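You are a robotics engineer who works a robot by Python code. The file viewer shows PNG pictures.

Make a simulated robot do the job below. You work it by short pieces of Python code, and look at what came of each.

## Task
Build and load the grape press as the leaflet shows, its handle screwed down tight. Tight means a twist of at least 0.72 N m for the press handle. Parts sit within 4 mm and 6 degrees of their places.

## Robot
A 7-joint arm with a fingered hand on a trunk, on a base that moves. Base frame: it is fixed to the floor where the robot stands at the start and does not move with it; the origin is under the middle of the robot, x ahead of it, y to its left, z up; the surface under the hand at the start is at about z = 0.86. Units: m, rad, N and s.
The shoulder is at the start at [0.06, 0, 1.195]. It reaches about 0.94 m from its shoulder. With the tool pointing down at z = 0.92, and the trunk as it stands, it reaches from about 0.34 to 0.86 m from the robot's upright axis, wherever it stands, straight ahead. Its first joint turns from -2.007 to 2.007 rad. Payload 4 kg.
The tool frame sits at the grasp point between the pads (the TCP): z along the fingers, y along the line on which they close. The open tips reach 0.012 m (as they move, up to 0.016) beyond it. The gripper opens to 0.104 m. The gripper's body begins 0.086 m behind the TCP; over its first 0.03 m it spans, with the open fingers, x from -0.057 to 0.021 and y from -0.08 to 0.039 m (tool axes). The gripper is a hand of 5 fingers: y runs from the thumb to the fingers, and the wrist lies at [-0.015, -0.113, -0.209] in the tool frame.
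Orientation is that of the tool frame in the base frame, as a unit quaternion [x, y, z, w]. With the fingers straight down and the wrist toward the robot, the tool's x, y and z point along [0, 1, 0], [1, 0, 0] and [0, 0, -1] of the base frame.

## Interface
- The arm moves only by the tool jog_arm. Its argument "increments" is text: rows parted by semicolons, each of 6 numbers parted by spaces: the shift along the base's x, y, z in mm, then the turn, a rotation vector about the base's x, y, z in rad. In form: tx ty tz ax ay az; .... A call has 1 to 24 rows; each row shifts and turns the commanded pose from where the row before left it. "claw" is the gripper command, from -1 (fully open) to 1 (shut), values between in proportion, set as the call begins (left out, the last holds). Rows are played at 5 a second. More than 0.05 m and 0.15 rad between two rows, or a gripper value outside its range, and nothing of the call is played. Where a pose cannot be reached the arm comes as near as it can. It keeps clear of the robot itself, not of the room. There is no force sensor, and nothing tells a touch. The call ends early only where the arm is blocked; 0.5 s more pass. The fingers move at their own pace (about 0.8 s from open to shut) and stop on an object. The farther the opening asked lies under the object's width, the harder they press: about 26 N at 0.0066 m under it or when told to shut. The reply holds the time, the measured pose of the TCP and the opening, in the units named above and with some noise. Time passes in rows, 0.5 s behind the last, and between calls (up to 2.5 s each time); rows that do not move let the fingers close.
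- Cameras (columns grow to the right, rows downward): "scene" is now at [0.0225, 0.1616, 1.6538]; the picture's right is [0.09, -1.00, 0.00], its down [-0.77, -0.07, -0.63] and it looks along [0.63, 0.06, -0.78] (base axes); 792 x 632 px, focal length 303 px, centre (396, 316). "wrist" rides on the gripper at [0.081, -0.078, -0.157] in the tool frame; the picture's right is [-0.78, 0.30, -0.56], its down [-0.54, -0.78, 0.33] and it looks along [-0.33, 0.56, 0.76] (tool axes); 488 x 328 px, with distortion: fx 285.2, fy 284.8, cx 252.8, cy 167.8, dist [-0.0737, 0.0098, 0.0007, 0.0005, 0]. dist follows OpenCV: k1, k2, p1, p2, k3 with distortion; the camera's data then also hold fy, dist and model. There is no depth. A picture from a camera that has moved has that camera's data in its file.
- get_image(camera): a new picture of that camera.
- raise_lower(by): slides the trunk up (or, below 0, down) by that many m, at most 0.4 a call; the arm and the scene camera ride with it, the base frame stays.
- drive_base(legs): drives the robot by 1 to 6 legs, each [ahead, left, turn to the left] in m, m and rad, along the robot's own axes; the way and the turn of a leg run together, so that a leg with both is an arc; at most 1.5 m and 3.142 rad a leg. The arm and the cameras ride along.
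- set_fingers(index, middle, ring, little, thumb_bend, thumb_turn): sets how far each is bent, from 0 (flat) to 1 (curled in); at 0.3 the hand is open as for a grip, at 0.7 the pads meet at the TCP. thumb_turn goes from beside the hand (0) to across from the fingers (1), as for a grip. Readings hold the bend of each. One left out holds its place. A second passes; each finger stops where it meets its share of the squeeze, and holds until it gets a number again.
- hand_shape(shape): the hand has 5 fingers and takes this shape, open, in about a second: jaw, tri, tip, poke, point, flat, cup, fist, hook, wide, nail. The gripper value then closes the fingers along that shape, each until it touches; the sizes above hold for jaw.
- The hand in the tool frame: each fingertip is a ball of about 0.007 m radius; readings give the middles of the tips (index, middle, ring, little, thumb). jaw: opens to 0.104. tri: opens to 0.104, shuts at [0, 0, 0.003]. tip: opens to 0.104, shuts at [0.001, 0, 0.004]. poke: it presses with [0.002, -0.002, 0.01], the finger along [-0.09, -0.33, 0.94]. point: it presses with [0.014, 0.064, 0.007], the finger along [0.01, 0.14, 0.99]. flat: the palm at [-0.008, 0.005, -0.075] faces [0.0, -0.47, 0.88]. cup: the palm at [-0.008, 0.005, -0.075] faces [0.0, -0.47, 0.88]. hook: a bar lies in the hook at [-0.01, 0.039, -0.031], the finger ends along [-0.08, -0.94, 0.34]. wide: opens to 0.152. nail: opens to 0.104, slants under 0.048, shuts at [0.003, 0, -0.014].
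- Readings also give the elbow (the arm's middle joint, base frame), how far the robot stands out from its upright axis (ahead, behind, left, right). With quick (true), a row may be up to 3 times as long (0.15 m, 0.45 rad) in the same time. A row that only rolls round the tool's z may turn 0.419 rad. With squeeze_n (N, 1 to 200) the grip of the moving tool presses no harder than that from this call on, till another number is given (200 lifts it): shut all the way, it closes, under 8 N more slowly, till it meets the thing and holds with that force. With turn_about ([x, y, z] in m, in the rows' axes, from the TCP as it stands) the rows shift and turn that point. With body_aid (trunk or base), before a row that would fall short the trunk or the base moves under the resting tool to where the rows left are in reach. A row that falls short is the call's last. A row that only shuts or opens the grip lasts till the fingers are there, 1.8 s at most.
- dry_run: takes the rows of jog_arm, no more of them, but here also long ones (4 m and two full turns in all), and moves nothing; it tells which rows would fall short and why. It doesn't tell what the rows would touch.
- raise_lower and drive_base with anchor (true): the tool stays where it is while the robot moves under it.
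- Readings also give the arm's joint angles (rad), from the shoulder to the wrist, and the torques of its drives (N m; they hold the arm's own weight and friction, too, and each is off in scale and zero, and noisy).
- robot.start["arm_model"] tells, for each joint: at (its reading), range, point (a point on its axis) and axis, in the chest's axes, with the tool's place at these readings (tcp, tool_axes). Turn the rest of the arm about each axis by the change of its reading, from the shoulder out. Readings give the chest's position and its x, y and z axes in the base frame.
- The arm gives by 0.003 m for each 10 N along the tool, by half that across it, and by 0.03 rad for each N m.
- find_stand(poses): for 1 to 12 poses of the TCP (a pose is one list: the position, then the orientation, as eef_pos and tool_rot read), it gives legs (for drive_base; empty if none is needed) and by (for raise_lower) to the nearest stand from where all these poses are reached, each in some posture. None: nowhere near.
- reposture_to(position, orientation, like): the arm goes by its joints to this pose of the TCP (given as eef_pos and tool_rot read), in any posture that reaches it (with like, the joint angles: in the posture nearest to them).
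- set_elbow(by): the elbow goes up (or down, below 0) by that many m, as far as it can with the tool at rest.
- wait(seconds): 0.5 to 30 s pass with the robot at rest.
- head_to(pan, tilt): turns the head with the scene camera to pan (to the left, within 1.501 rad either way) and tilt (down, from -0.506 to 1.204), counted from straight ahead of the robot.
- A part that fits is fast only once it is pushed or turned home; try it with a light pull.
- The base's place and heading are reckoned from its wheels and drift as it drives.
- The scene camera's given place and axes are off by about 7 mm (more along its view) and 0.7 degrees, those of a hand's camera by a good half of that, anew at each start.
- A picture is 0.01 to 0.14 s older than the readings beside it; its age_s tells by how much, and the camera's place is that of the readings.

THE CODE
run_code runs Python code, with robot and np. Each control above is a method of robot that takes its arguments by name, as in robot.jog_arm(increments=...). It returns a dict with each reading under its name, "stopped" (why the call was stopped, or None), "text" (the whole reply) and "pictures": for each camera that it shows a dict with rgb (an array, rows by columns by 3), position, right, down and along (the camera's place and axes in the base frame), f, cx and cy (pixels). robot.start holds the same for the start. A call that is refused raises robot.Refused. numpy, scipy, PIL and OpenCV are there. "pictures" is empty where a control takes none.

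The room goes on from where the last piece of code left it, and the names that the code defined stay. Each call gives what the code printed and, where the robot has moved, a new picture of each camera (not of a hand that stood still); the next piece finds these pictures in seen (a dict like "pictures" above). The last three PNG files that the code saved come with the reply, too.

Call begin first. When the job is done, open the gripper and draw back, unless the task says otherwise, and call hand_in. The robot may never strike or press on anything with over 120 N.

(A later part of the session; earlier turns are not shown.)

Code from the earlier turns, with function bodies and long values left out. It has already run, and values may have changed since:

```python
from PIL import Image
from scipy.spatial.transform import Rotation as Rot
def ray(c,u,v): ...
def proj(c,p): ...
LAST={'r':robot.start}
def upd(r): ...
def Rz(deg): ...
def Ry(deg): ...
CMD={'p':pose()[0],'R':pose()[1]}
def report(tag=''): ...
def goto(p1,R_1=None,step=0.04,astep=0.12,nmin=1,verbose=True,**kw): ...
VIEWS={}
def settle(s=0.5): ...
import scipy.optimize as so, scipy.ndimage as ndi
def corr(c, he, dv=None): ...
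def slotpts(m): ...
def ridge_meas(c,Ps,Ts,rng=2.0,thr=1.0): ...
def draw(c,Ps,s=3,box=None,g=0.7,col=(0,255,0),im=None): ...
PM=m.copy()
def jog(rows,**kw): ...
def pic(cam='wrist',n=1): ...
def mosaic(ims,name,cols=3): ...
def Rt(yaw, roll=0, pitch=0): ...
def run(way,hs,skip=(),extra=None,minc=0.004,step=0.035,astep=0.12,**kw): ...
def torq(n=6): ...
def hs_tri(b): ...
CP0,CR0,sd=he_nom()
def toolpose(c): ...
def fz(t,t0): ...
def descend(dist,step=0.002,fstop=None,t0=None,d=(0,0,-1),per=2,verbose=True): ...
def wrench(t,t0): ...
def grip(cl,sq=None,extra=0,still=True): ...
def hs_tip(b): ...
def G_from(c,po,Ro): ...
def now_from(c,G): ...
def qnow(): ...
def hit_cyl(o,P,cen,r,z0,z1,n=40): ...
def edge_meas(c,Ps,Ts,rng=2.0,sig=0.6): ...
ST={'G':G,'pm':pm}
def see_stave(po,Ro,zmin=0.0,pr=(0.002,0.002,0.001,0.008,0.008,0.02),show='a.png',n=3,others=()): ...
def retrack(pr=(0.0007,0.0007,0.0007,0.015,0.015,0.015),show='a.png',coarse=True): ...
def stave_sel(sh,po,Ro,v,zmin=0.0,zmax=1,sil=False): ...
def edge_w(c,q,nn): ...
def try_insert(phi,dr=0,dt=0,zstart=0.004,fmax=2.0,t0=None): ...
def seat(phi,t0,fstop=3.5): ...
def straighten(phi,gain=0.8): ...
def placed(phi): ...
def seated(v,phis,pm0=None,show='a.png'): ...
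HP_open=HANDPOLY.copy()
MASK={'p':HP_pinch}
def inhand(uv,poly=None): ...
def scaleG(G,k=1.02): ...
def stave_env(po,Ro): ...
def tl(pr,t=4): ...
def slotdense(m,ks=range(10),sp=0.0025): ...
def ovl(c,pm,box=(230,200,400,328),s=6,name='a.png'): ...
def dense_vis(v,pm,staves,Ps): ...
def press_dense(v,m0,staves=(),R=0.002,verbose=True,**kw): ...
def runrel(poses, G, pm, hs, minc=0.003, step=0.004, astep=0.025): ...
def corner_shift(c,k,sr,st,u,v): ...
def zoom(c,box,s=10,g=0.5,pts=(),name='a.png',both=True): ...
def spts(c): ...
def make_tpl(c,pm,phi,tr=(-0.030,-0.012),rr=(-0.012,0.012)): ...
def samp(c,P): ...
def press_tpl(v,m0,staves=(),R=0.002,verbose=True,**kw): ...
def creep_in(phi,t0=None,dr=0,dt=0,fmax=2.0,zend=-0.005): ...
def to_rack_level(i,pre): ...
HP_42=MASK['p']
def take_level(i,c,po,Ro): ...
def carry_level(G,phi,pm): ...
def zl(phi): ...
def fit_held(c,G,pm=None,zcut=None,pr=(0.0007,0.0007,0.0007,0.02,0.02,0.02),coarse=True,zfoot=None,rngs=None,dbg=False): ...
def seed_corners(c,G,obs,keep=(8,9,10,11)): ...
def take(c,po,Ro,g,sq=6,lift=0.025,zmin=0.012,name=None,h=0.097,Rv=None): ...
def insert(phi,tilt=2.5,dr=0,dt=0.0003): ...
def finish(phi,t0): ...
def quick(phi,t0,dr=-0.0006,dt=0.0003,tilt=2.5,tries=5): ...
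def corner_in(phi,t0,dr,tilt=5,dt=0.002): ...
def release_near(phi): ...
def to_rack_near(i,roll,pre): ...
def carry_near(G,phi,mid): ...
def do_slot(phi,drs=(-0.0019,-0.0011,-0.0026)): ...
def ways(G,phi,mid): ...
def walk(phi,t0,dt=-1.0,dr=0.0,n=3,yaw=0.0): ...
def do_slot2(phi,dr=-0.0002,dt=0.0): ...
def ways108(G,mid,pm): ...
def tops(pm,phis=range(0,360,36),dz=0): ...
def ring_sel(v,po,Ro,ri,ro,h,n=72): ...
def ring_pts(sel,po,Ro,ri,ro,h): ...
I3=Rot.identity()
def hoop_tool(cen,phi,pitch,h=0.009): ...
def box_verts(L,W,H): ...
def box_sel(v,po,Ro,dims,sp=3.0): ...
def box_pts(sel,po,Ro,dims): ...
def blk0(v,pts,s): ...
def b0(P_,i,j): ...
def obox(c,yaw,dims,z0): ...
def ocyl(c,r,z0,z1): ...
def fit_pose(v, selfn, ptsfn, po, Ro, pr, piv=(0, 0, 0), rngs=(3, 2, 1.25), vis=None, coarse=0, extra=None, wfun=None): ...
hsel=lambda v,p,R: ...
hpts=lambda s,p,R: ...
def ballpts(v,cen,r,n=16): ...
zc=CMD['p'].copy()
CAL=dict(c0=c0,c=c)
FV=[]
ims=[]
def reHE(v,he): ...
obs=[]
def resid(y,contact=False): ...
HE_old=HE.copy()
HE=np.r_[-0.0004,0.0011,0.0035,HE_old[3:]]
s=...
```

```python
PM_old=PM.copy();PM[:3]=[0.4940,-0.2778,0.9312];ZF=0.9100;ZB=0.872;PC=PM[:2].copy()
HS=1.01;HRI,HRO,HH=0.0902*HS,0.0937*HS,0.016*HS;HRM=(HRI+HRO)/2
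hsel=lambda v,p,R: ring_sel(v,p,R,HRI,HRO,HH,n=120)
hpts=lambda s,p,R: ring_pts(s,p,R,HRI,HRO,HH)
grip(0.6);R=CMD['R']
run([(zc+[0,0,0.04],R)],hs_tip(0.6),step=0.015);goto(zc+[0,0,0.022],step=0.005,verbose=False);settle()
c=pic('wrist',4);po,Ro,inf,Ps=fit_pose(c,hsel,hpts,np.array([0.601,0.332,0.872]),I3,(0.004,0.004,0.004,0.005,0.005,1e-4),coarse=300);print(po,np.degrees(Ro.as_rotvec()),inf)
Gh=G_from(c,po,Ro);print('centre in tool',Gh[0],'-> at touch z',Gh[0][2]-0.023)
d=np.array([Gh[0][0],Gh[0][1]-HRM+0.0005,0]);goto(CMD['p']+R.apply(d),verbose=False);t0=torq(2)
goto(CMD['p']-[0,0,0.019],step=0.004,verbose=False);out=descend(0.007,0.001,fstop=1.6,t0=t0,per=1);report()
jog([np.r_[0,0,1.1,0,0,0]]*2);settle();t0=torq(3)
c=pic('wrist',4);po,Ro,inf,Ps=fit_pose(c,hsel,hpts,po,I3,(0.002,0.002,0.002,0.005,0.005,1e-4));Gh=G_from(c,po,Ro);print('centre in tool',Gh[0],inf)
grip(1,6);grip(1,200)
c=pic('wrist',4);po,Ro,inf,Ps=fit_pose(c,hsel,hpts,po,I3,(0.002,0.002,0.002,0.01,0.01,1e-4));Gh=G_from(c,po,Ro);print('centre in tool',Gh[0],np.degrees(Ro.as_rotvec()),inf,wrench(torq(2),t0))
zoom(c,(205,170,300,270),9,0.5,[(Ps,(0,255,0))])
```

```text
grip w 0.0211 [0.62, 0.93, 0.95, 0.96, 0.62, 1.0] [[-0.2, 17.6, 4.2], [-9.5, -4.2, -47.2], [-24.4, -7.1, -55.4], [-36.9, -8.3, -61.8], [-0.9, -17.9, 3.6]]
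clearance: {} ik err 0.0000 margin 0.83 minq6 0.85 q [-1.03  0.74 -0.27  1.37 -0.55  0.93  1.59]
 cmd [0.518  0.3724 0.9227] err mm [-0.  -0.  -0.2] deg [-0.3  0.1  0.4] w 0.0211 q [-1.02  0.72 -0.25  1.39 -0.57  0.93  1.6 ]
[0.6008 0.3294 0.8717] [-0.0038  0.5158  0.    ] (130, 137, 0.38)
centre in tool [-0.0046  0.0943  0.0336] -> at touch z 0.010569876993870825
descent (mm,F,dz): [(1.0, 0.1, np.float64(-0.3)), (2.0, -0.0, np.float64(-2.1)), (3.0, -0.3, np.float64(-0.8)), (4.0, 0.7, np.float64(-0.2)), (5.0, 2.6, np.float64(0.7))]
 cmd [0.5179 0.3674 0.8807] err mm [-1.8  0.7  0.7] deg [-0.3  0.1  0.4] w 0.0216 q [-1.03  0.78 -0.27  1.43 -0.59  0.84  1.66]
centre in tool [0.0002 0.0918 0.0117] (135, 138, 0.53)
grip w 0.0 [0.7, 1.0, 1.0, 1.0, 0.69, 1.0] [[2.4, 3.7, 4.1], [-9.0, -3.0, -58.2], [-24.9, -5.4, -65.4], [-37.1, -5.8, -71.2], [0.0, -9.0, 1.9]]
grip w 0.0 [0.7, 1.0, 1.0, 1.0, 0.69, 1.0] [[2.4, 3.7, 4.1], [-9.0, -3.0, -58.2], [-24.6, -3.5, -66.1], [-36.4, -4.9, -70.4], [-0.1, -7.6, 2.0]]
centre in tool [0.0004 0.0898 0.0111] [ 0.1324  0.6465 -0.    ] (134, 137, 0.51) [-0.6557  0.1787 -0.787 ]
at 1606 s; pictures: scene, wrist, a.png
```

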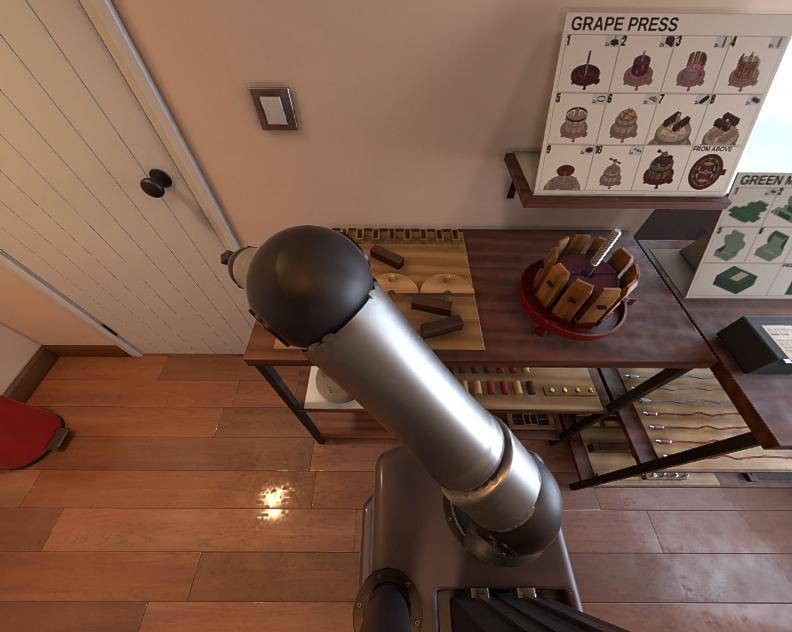

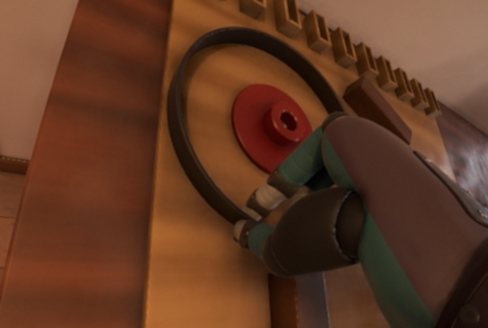

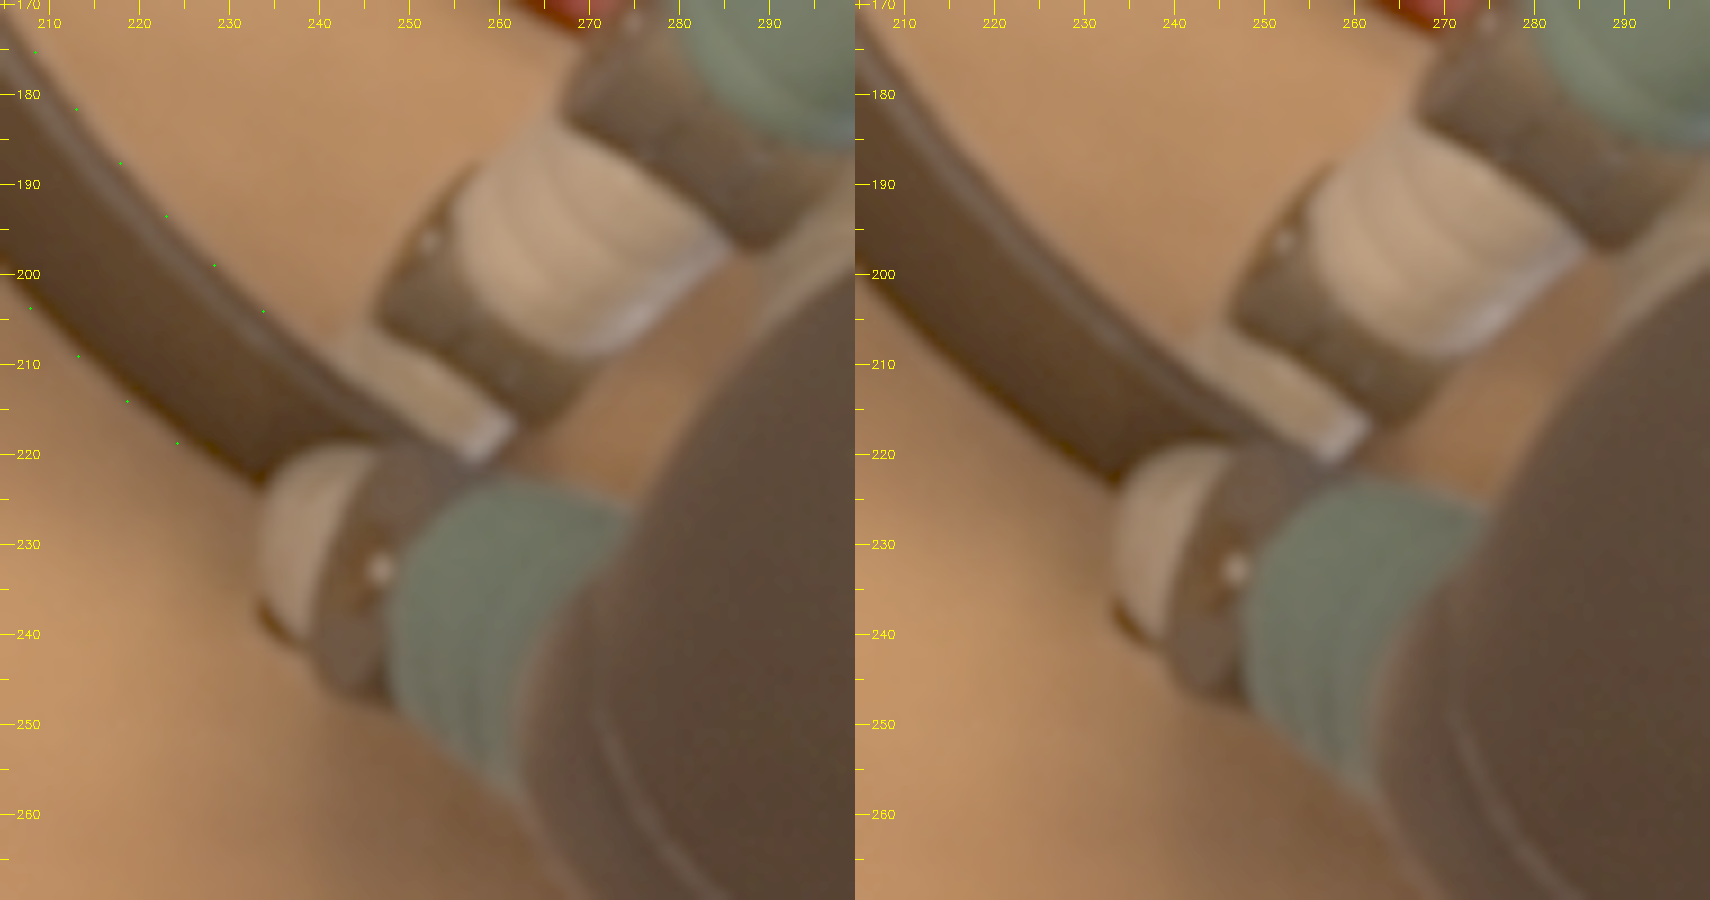

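```python
HP_tipc=np.array([[488,328],[488,150],[400,112],[330,108],[283,150],[253,184],[240,203],[230,220],[230,243],[250,258],[275,283],[350,270],[365,328]],np.float32).reshape(-1,1,2);MASK['p']=HP_tipc
def hoop_track(G,pr=(0.0015,0.0015,0.0015,0.04,0.04,0.04),coarse=300,show='a.png',vis=None,n=3,c=None):
    c=pic('wrist',n) if c is None else c;po,Ro=now_from(c,G);pt,Rt_=toolpose(c)
    u=Ro.inv().apply(pt+Rt_.apply([0,0,0.003])-po);u[2]=0;u*=HRM/np.linalg.norm(u);piv=u+[0,0,HH/2]
    po,Ro,inf,Ps=fit_pose(c,hsel,hpts,po,Ro,pr,piv=piv,coarse=coarse,vis=vis);G=G_from(c,po,Ro)
    n_=Ro.apply([0,0,1]);nt=Rt_.inv().apply(n_);u=Ro.inv().apply(pt+Rt_.apply([0,0,0.003])-po)
    print('  t',LAST['r']['time'],'centre',np.round(po,4),'normal deg',np.round(np.degrees(n_[:2]),1),'in tool: droop %.1f roll %.1f'%(np.degrees(np.arcsin(nt[1])),np.degrees(np.arcsin(nt[0]))),'cx %.1f pinch r %.1f h %.1f'%(G[0][0]*1000,(np.linalg.norm(u[:2])-HRM)*1000,u[2]*1000),inf)
    if show: Image.fromarray(draw(c,Ps,3,None,g=0.6)).save(show)
    ST.update(c=c,po=po,Ro=Ro,G=G);return G
Gh=hoop_track(Gh,coarse=0)
for k in range(3):
    goto(CMD['p']+[0,0,0.004],step=0.002,verbose=False);settle();Gh=hoop_track(Gh);print('F',round(fz(torq(2),t0),2),LAST['r']['fingertips'][0],LAST['r']['fingertips'][4])
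```

```text
t 1606.1 centre [0.5978 0.3322 0.8727] normal deg [ 0.8 -0.1] in tool: droop 0.8 roll -0.0 cx 0.4 pinch r -3.3 h 6.4 (133, 137, 0.51)
  t 1607.6 centre [0.5982 0.3307 0.8748] normal deg [ 1.7 -0.5] in tool: droop 1.8 roll -0.0 cx 0.1 pinch r -3.4 h 6.1 (131, 137, 0.5)
F -0.61 [0.0024, 0.0037, 0.0041] [-0.0001, -0.0076, 0.002]
  t 1610.0 centre [0.5981 0.3317 0.8759] normal deg [ 3.  -1.3] in tool: droop 3.2 roll -0.1 cx 0.2 pinch r -3.6 h 6.0 (134, 136, 0.49)
F -0.75 [0.0024, 0.0037, 0.0041] [-0.0001, -0.0076, 0.002]
  t 1612.5 centre [0.598  0.3317 0.8792] normal deg [ 4.  -1.8] in tool: droop 4.3 roll -0.2 cx 0.8 pinch r -4.0 h 5.7 (134, 137, 0.52)
F -1.01 [0.0024, 0.0037, 0.0041] [-0.0001, -0.0076, 0.002]
at 1613 s; pictures: scene, wrist, a.png
```

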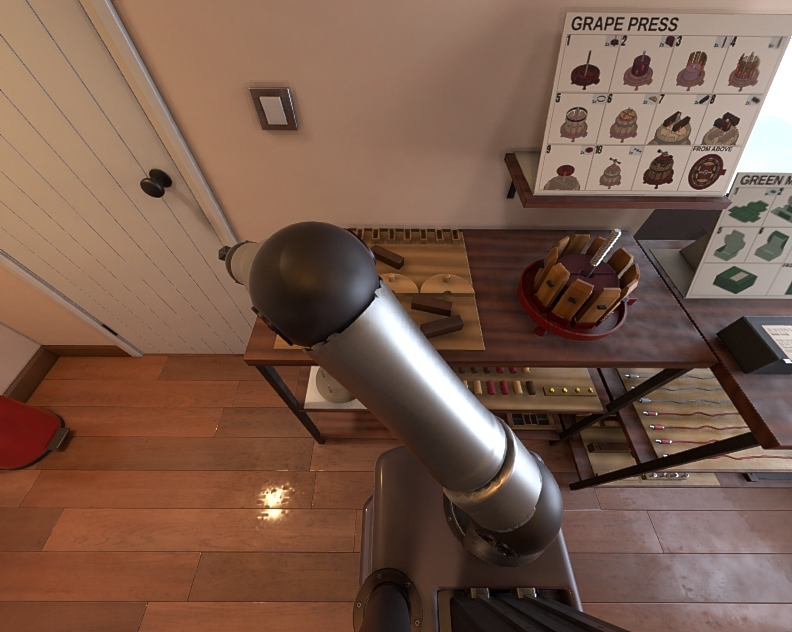

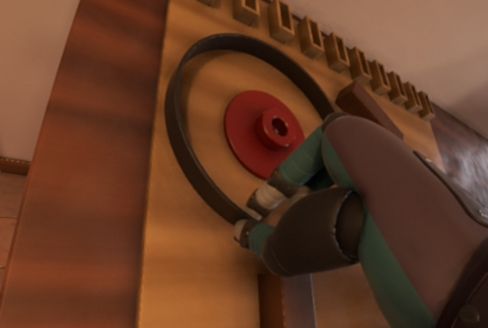

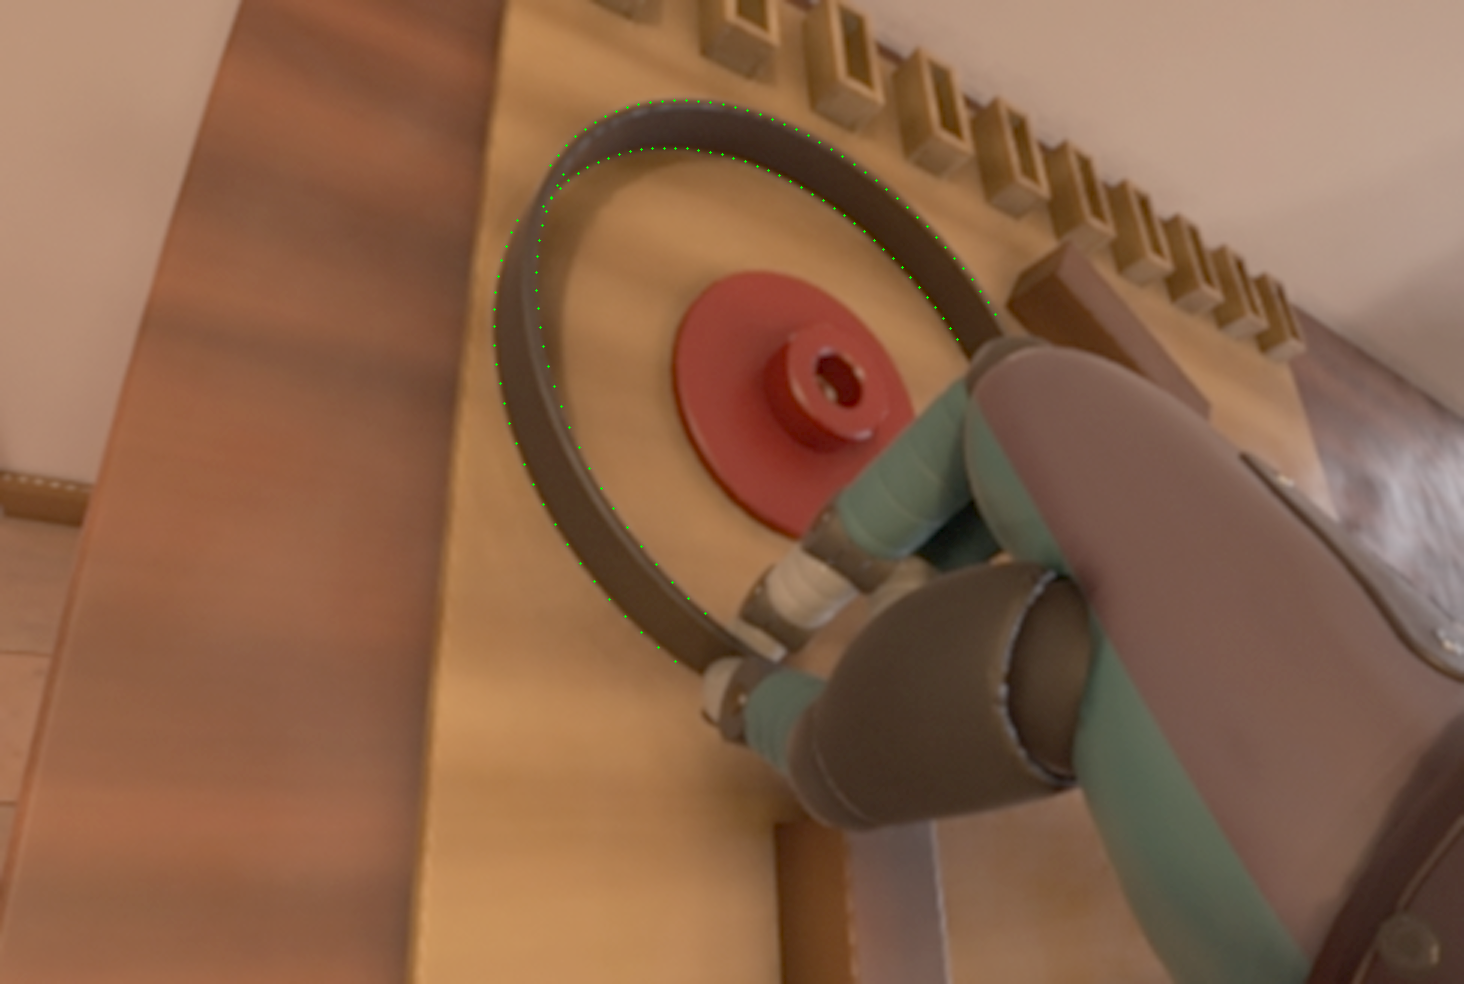

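```python
def rot_about(piv_tool,dR,step=0.004,astep=0.03,shift=(0,0,0)):
    piv=CMD['p']+CMD['R'].apply(piv_tool);R=dR*CMD['R'];goto(piv-R.apply(piv_tool)+shift,R,step=step,astep=astep,verbose=False)
def pitch_by(deg,piv=(0,-0.002,0.003),**kw):
    ax=CMD['R'].apply([1,0,0]);rot_about(np.array(piv),Rot.from_rotvec(ax*np.radians(deg)),**kw)
for k in range(4):
    Gw=now_from(ST['c'],Gh)
    pitch_by(-5);settle();c=pic('wrist',3)
    # try both guesses: hoop followed the hand, or stayed put
    G1=G_from(c,*Gw);G1=(Gh[0]*0.5+G1[0]*0.5,Rot.from_rotvec(((G1[1]*Gh[1].inv()).as_rotvec())*0.5)*Gh[1])
    Gh=hoop_track(G1,c=c);print('F',round(fz(torq(1),t0),2),LAST['r']['fingertips'][0],LAST['r']['fingertips'][4])
```

```text
t 1614.9 centre [0.5974 0.3313 0.8788] normal deg [ 4.2 -1.6] in tool: droop 9.5 roll 0.1 cx 0.7 pinch r -4.4 h 5.3 (133, 137, 0.5)
F -1.4 [0.0024, 0.0037, 0.0041] [-0.0001, -0.0076, 0.002]
  t 1616.9 centre [0.5958 0.3322 0.88  ] normal deg [ 4.  -2.3] in tool: droop 14.6 roll -0.4 cx 0.7 pinch r -6.8 h 4.5 (117, 135, 0.45)
F -1.9 [0.0024, 0.0037, 0.0041] [0.0004, -0.0058, 0.0015]
  t 1619.0 centre [0.5947 0.335  0.8809] normal deg [ 4.2 -1.8] in tool: droop 19.6 roll 0.2 cx 2.2 pinch r -7.7 h 3.4 (128, 136, 0.5)
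F -2.92 [0.0024, 0.0037, 0.0041] [0.0004, -0.0058, 0.0015]
  t 1621.1 centre [0.5937 0.3473 0.8821] normal deg [ 2.3 -2.4] in tool: droop 23.2 roll -1.5 cx 12.6 pinch r -13.6 h 5.5 (79, 143, 0.56)
F -4.09 [0.0024, 0.0037, 0.0041] [-0.0006, -0.0056, 0.002]
at 1622 s; pictures: scene, wrist, a.png
```

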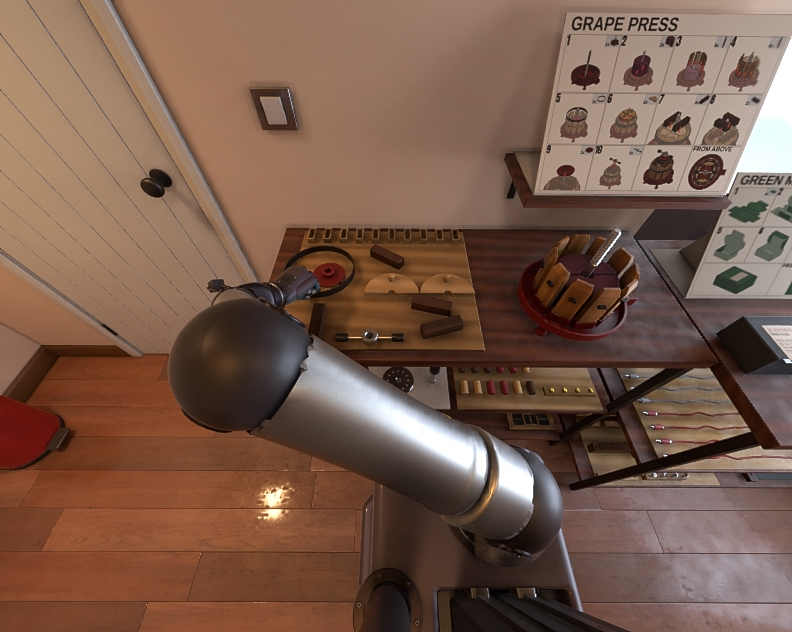

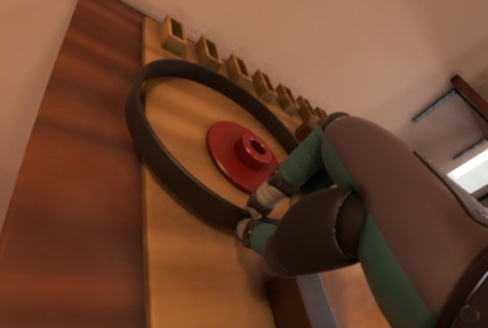

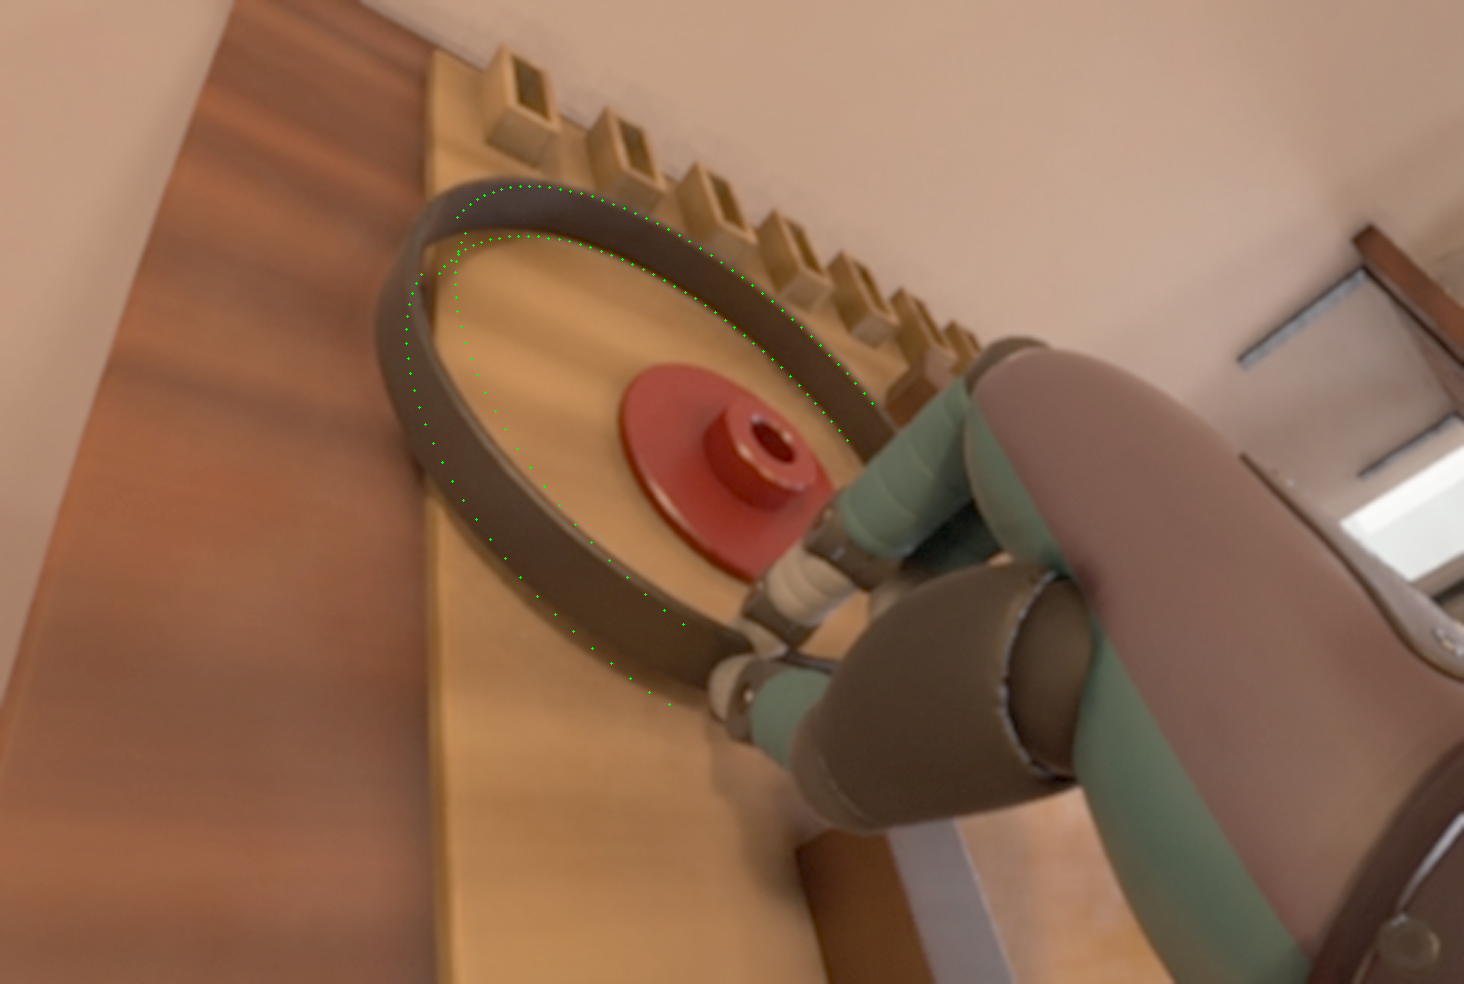

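```python
tP=torq(4);pP=(CMD['p'].copy(),CMD['R'])
pitch_by(20,astep=0.05);settle()
c=pic('wrist',3);po,Ro,inf,Ps=fit_pose(c,hsel,hpts,np.array([0.600,0.345,0.879]),Rz(-25)*Ry(4)*Rz(25),(0.01,0.015,0.003,0.03,0.03,1e-4),coarse=600);print(po,np.degrees(Ro.as_rotvec()),inf)
Gh=hoop_track(G_from(c,po,Ro),coarse=0,c=c);t1=torq(2)
out=descend(0.011,0.001,fstop=1.8,t0=t1,per=1);Gh=hoop_track(Gh);print(LAST['r']['fingertips'])
```

```text
[0.6057 0.3495 0.8778] [ 1.4868  3.7818 -0.0088] (146, 152, 0.57)
  t 1626.0 centre [0.6057 0.3495 0.8778] normal deg [ 3.8 -1.5] in tool: droop 4.4 roll 0.1 cx 20.6 pinch r -1.9 h 7.2 (146, 152, 0.56)
descent (mm,F,dz): [(1.0, 0.4, np.float64(-1.4)), (2.0, -0.3, np.float64(-1.7)), (3.0, 0.3, np.float64(-0.8)), (4.0, 0.1, np.float64(-0.8)), (5.0, -0.3, np.float64(-1.5)), (6.0, -0.2, np.float64(-0.5)), (7.0, 0.1, np.float64(-1.0)), (8.0, 0.1, np.float64(-1.9)), (9.0, -0.1, np.float64(-1.0)), (10.0, -0.4, np.float64(-1.4)), (11.0, 0.4, np.float64(-0.6))]
  t 1632.6 centre [0.6055 0.349  0.8702] normal deg [ 0.7 -0.1] in tool: droop 1.0 roll 0.1 cx 20.5 pinch r -1.7 h 7.7 (142, 151, 0.55)
[[0.0024, 0.0037, 0.0041], [-0.009, -0.003, -0.0582], [-0.0246, -0.0035, -0.0661], [-0.0364, -0.0049, -0.0704], [0.0, -0.0068, 0.0017]]
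at 1633 s; pictures: scene, wrist, a.png
```

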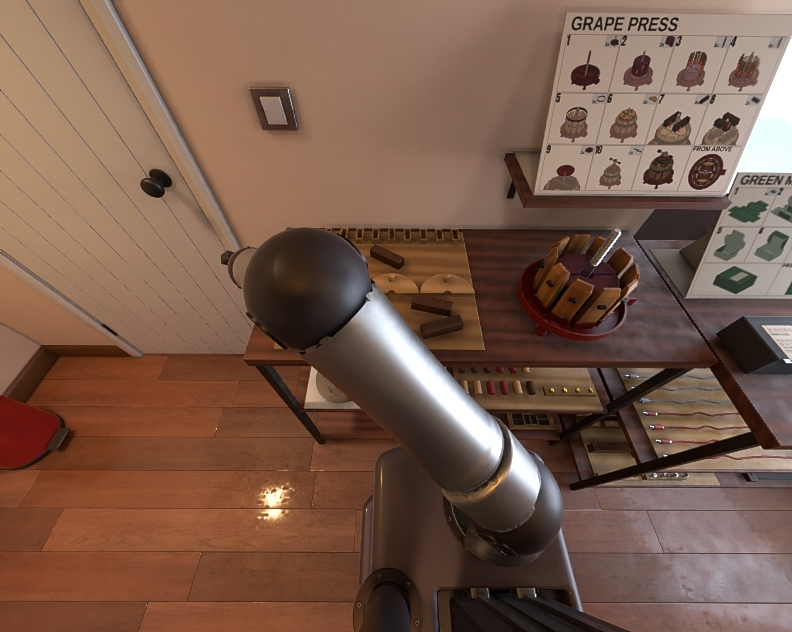

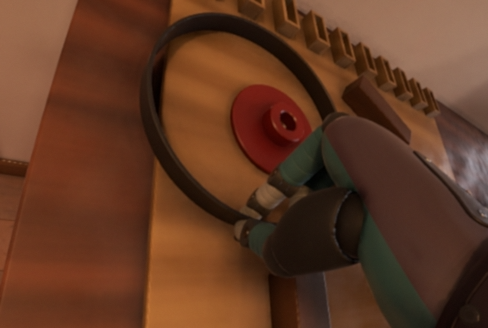

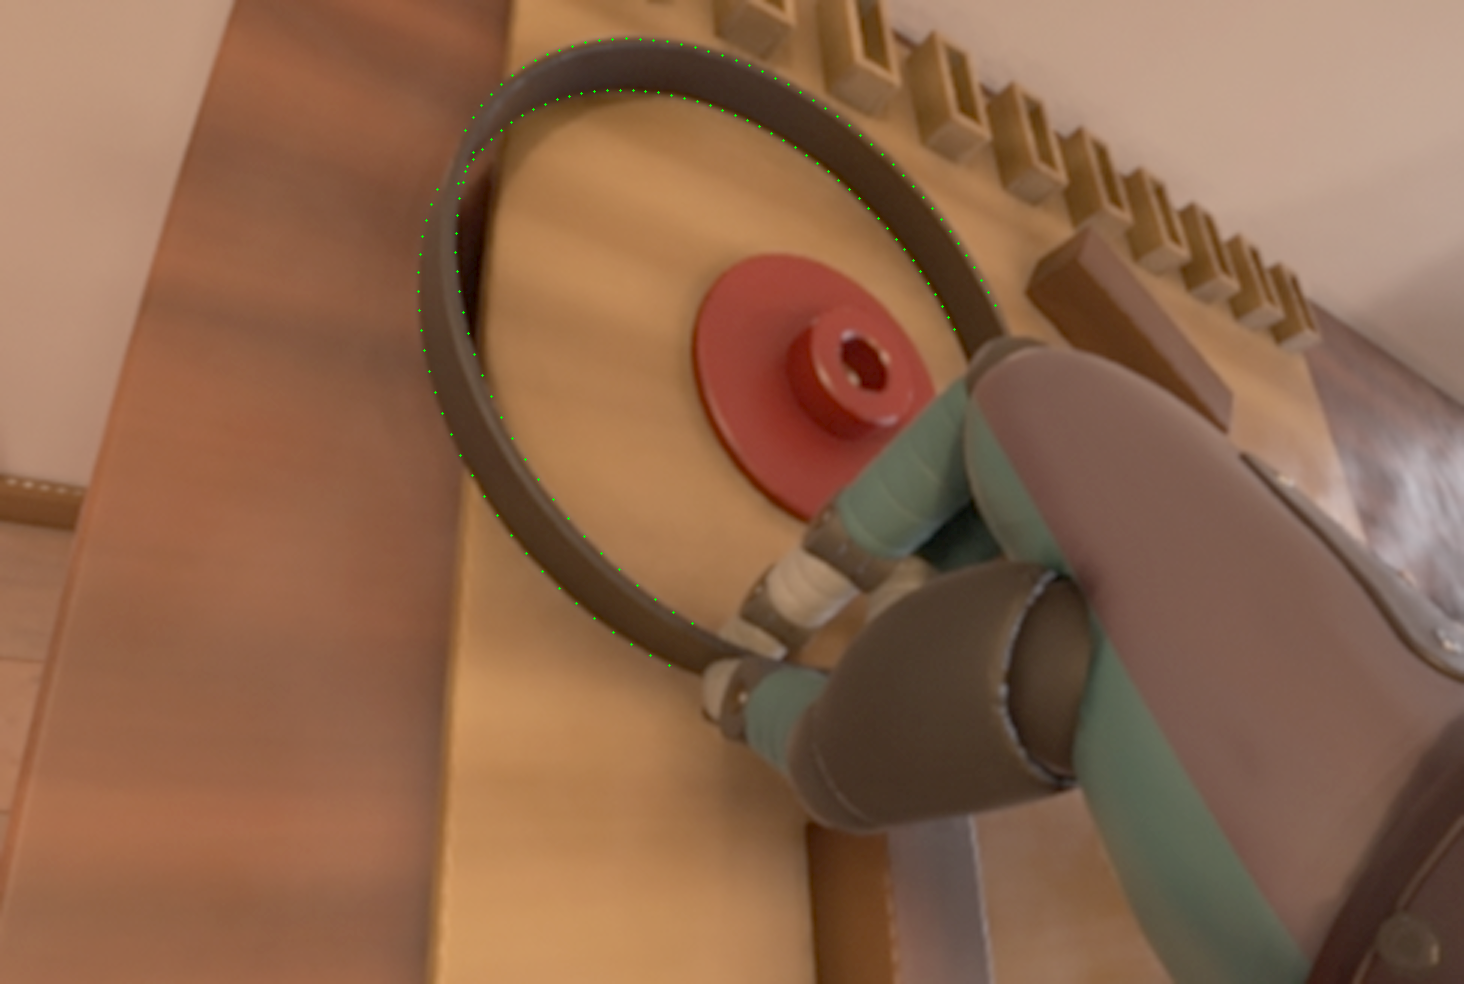

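```python
grip(0.55);tE0=torq(3);print('before release vs empty',fz(t1,tE0))
goto(CMD['p']+[0,0,0.011],step=0.003,verbose=False);settle();tE1=torq(4);print('level, lifted 12 mm: F',fz(t1,tE1),wrench(t1,tE1),t1-tE1)
pitch_by(-20,astep=0.03);settle();tE=torq(4);print(CMD['p']-pP[0],'pitched: F',fz(tP,tE),wrench(tP,tE),tP-tE)
pitch_by(20,astep=0.05)
run([(CMD['p']+[0,0,0.04],CMD['R']),(np.array([0.55,0.25,1.02]),Rt(-10,0,0))],hs_tip(0.6),step=0.012)
def tipsmm(): return np.round(np.array(LAST['r']['fingertips'])*1000).astype(int).tolist()
for sh in ('wide','cup','flat','hook'):
    upd(robot.hand_shape(shape=sh));settle(1.5);print(sh,LAST['r']['bend'],tipsmm())
upd(robot.hand_shape(shape='wide'));settle(1.5)
for b in (0.1,0.05,0.0):
    upd(robot.set_fingers(index=b,middle=b,ring=b,little=b,thumb_bend=b,thumb_turn=1));settle(1);print(b,LAST['r']['bend'],tipsmm())
```

```text
grip w 0.0268 [0.6, 0.93, 0.95, 0.96, 0.59, 1.0] [[-0.6, 18.9, 3.8], [-9.5, -3.4, -46.5], [-24.6, -7.0, -55.3], [-36.1, -8.1, -62.3], [0.1, -19.2, 2.7]]
before release vs empty -0.24108322499826823
level, lifted 12 mm: F -0.2787901188597259 [ 0.5787  0.1092 -0.6392] [-0.045  -0.29    0.1175 -0.135   0.0475  0.08    0.0175]
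[-0.  0. -0.] pitched: F -3.087734845989476 [-0.5458  0.2711 -2.7921] [-0.07   -0.91   -1.2375 -0.8625 -0.445   0.285   0.055 ]
clearance: {'table': (5, 'index', 0), 'plate': (19, 'index', 0)} ik err 0.0000 margin 0.70 minq6 0.74 q [-0.74  0.39 -0.19  1.6  -0.54  0.74  1.08]
 cmd [0.55 0.25 1.02] err mm [-1.5  1.3 -1.6] deg [-0.1  0.1 -0.2] w 0.0268 q [-0.76  0.39 -0.21  1.61 -0.53  0.74  1.08]
wide [0.14, 0.16, 0.13, 0.0, 0.0, 1.0] [[6, 83, -14], [-11, 83, -14], [-28, 83, -17], [-46, 77, -37], [0, -84, -16]]
cup [0.0, 0.0, 0.0, 0.0, 0.74, 0.25] [[19, 99, -28], [-9, 110, -24], [-38, 101, -27], [-66, 77, -40], [54, 39, -35]]
flat [0.0, 0.0, 0.0, 0.01, 0.32, 0.0] [[12, 96, -24], [-10, 106, -20], [-32, 97, -24], [-56, 75, -37], [41, 57, -47]]
hook [0.58, 0.53, 0.57, 0.67, 0.77, 0.13] [[8, 34, -16], [-12, 36, -10], [-28, 31, -15], [-47, 22, -31], [50, 48, -42]]
0.1 [0.1, 0.1, 0.1, 0.08, 0.15, 0.99] [[10, 85, -13], [-11, 92, -7], [-30, 86, -13], [-50, 70, -29], [1, -75, -5]]
0.05 [0.05, 0.05, 0.05, 0.04, 0.07, 0.96] [[10, 90, -19], [-10, 100, -13], [-31, 92, -18], [-51, 74, -33], [2, -77, -6]]
0.0 [0.0, 0.0, 0.0, 0.01, 0.06, 0.95] [[12, 96, -25], [-11, 106, -19], [-33, 98, -24], [-53, 76, -36], [3, -76, -6]]
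at 1670 s; pictures: scene, wrist
```

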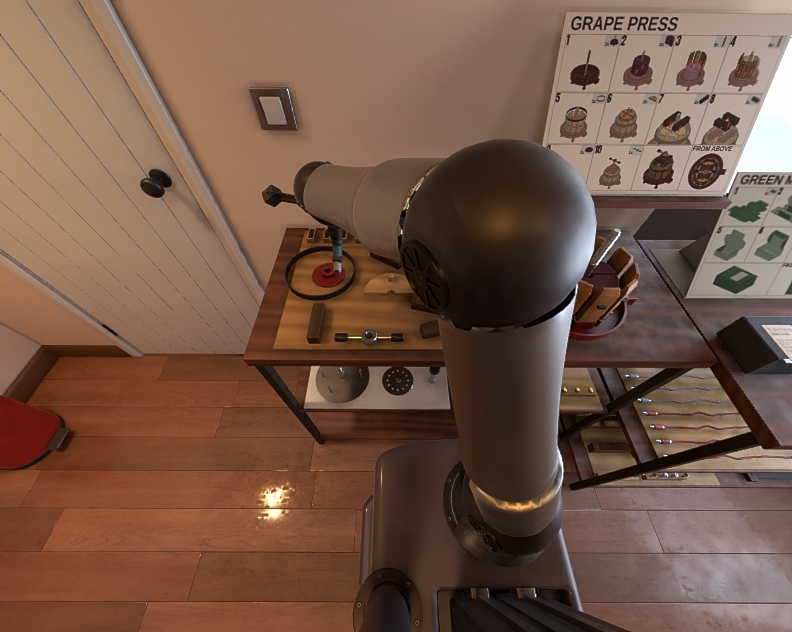

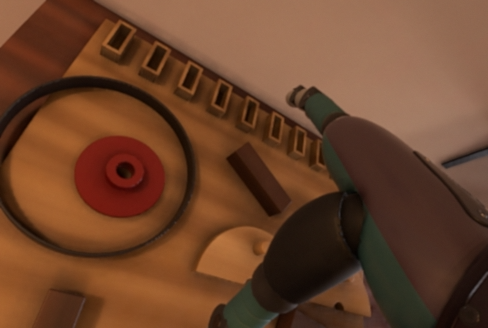

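```python
upd(robot.hand_shape(shape='tri'));settle(1.5);grip(0.6,200);MASK['p']=HP_42
HC=np.array([0.6055,0.349,ZB]);p,R=hoop_tool(HC,155,0,h=0.008)
run([(p+[0,0,0.05],R)],hs_tri(0.62),step=0.015,astep=0.06);goto(p+[0,0,0.024],step=0.005,verbose=False);settle()
c=pic('wrist',4);po,Ro,inf,Ps=fit_pose(c,hsel,hpts,HC,I3,(0.004,0.004,0.003,0.005,0.005,1e-4),coarse=300);print(po,np.degrees(Ro.as_rotvec()),inf)
Gh=G_from(c,po,Ro);print('centre in tool',Gh[0])
d=np.array([Gh[0][0],Gh[0][1]-HRM+0.0012,0]);goto(CMD['p']+R.apply(d),verbose=False);t0=torq(2)
goto(CMD['p']-[0,0,Gh[0][2]-0.0145],step=0.004,verbose=False);out=descend(0.008,0.001,fstop=1.6,t0=t0,per=1);report()
jog([np.r_[0,0,1.1,0,0,0]]*2);settle();t0=torq(3)
c=pic('wrist',4);po,Ro,inf,Ps=fit_pose(c,hsel,hpts,po,I3,(0.002,0.002,0.002,0.005,0.005,1e-4));Gh=G_from(c,po,Ro);print('centre in tool',Gh[0],inf)
grip(1,200)
HP_tric=np.array([[488,328],[488,150],[400,112],[330,108],[280,148],[245,180],[230,203],[228,220],[230,243],[250,258],[275,283],[350,270],[365,328]],np.float32).reshape(-1,1,2);MASK['p']=HP_tric
Gh=hoop_track(Gh,coarse=0);print(wrench(torq(2),t0))
```

```text
grip w 0.0221 [0.63, 0.62, 0.95, 0.96, 0.61, 1.0] [[8.9, 17.6, 3.8], [-8.8, 17.8, 3.7], [-24.8, -7.2, -55.6], [-36.0, -7.9, -60.8], [-0.5, -17.5, 3.0]]
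clearance: {} ik err 0.0000 margin 0.70 minq6 0.74 q [-1.02  0.75 -0.24  1.31 -0.55  0.98  1.58]
 cmd [0.5213 0.3882 0.9335] err mm [-1.9  1.1 -1.8] deg [-0.3  0.1  0.4] w 0.0221 q [-1.03  0.75 -0.25  1.32 -0.55  0.98  1.58]
[0.6076 0.3491 0.8707] [-0.1048  0.3724  0.    ] (152, 159, 0.43)
centre in tool [-0.0004  0.0965  0.0359]
descent (mm,F,dz): [(1.0, -0.0, np.float64(-1.6)), (2.0, 0.3, np.float64(-0.7)), (3.0, 0.3, np.float64(-2.1)), (4.0, 0.9, np.float64(-1.3)), (5.0, 4.6, np.float64(0.0))]
 cmd [0.5255 0.3858 0.8811] err mm [-2.5  2.9  0. ] deg [-0.1  0.3  0.2] w 0.0205 q [-1.03  0.83 -0.26  1.34 -0.56  0.89  1.64]
centre in tool [0.0015 0.0913 0.0113] (147, 156, 0.53)
grip w 0.0001 [0.7, 0.71, 1.0, 1.0, 0.71, 1.0] [[9.5, 4.1, 4.4], [-11.3, 5.9, 3.3], [-24.5, -6.3, -64.6], [-36.7, -5.8, -69.6], [-1.4, -7.2, 2.8]]
  t 1691.5 centre [0.6062 0.3486 0.8727] normal deg [0.6 0. ] in tool: droop 0.6 roll -0.1 cx 1.2 pinch r -2.5 h 5.2 (131, 137, 0.49)
[-0.325  -0.6212 -0.4726]
at 1693 s; pictures: scene, wrist, a.png
```

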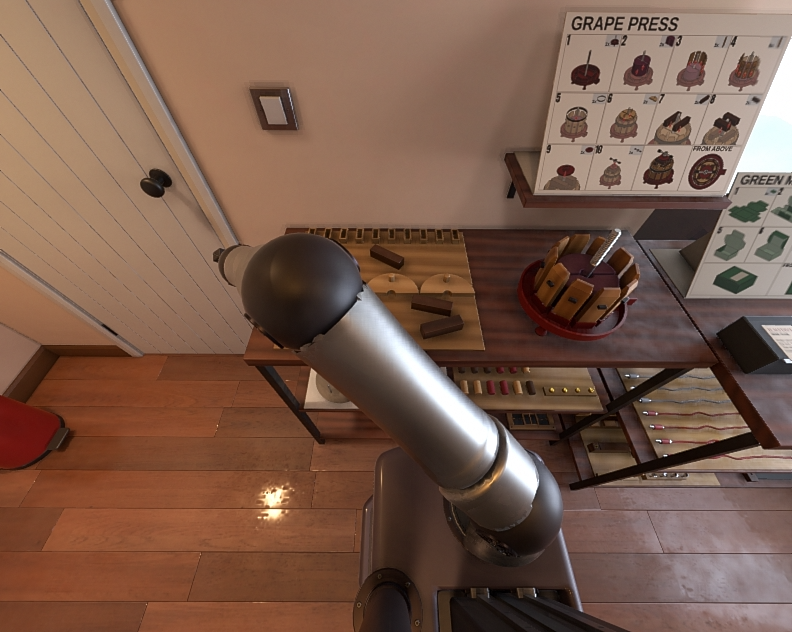

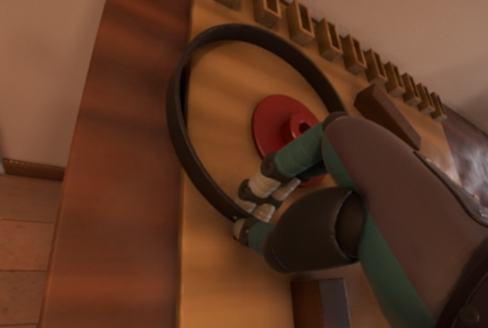

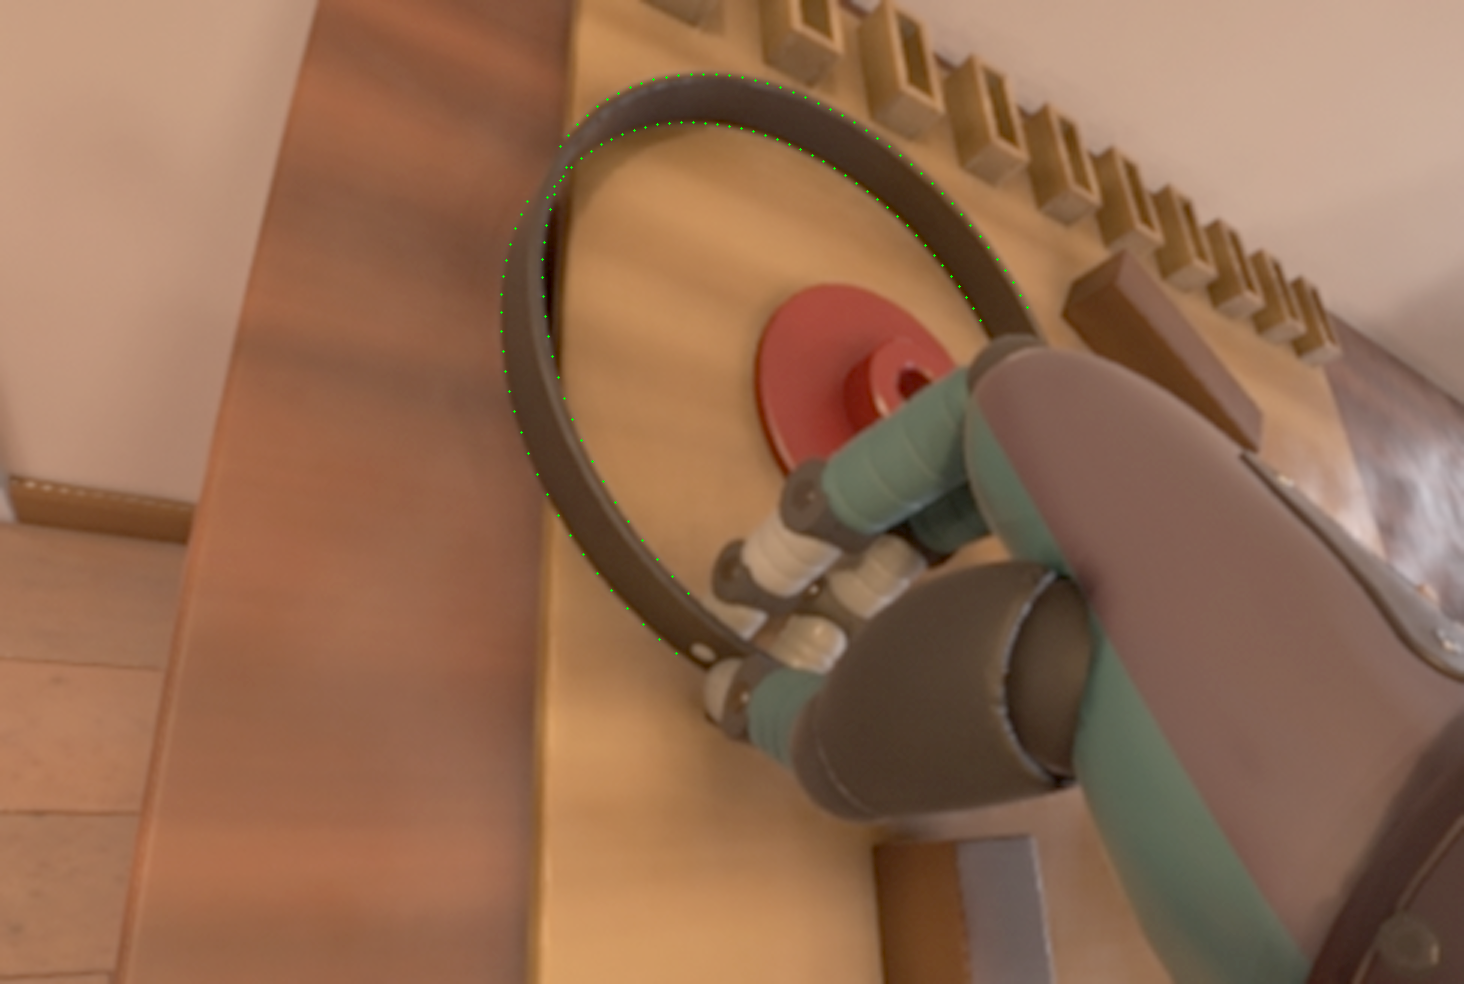

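```python
goto(CMD['p']+[0,0,0.010],step=0.002,verbose=False);settle();Gh=hoop_track(Gh)
def lowest(po,Ro):
    n=Ro.apply([0,0,1]);return po[2]-HRO*np.hypot(n[0],n[1])
for k in range(6):
    Gw=now_from(ST['c'],Gh)
    pitch_by(-5);settle();c=pic('wrist',3)
    G1=G_from(c,*Gw);G1=(Gh[0]*0.5+G1[0]*0.5,Rot.from_rotvec(((G1[1]*Gh[1].inv()).as_rotvec())*0.5)*Gh[1])
    Gh=hoop_track(G1,c=c,pr=(0.002,0.002,0.002,0.04,0.04,0.04),coarse=500);lo=lowest(ST['po'],ST['Ro']);print('   lowest',round(lo,4),tipsmm())
    if lo>0.8765: break
```

```text
t 1694.6 centre [0.6061 0.351  0.8789] normal deg [ 3.3 -1.7] in tool: droop 3.7 roll -0.5 cx 1.9 pinch r -3.2 h 3.8 (134, 136, 0.49)
  t 1696.1 centre [0.6042 0.3515 0.8794] normal deg [ 3.7 -2.2] in tool: droop 9.3 roll -0.5 cx 1.5 pinch r -4.6 h 2.9 (130, 134, 0.45)
   lowest 0.8723 [[10, 6, 4], [-8, 6, 3], [-25, -4, -66], [-37, -5, -70], [0, -6, 2]]
  t 1697.8 centre [0.6029 0.3525 0.8797] normal deg [ 3.8 -2.2] in tool: droop 14.4 roll -0.4 cx 1.2 pinch r -5.8 h 2.2 (129, 133, 0.47)
   lowest 0.8726 [[9, 5, 4], [-10, 6, 4], [-25, -4, -66], [-37, -5, -70], [0, -6, 2]]
  t 1699.5 centre [0.6019 0.3527 0.881 ] normal deg [ 4.1 -1.7] in tool: droop 19.4 roll -0.1 cx 0.4 pinch r -7.7 h 1.1 (125, 132, 0.47)
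   lowest 0.8737 [[9, 5, 4], [-10, 6, 4], [-25, -4, -66], [-37, -5, -70], [0, -5, 3]]
  t 1701.0 centre [0.5987 0.3523 0.8826] normal deg [ 4.3 -1.8] in tool: droop 24.8 roll 0.1 cx 0.7 pinch r -9.9 h 0.3 (122, 131, 0.44)
   lowest 0.8749 [[10, 5, 4], [-10, 7, 3], [-25, -4, -66], [-37, -5, -70], [0, -5, 3]]
  t 1702.7 centre [0.5963 0.3547 0.8819] normal deg [ 4.1 -1.3] in tool: droop 29.2 roll 0.3 cx 2.2 pinch r -12.0 h 0.9 (116, 132, 0.47)
   lowest 0.8749 [[9, 4, 4], [-10, 7, 3], [-25, -4, -66], [-37, -5, -70], [0, -5, 3]]
  t 1704.1 centre [0.5969 0.3592 0.8835] normal deg [ 1.5 -1.1] in tool: droop 31.9 roll -0.7 cx 5.1 pinch r -15.3 h 1.6 (112, 133, 0.47)
   lowest 0.8805 [[8, 5, 3], [-10, 7, 3], [-25, -4, -66], [-37, -5, -70], [-2, -6, 2]]
at 1704 s; pictures: scene, wrist, a.png
```

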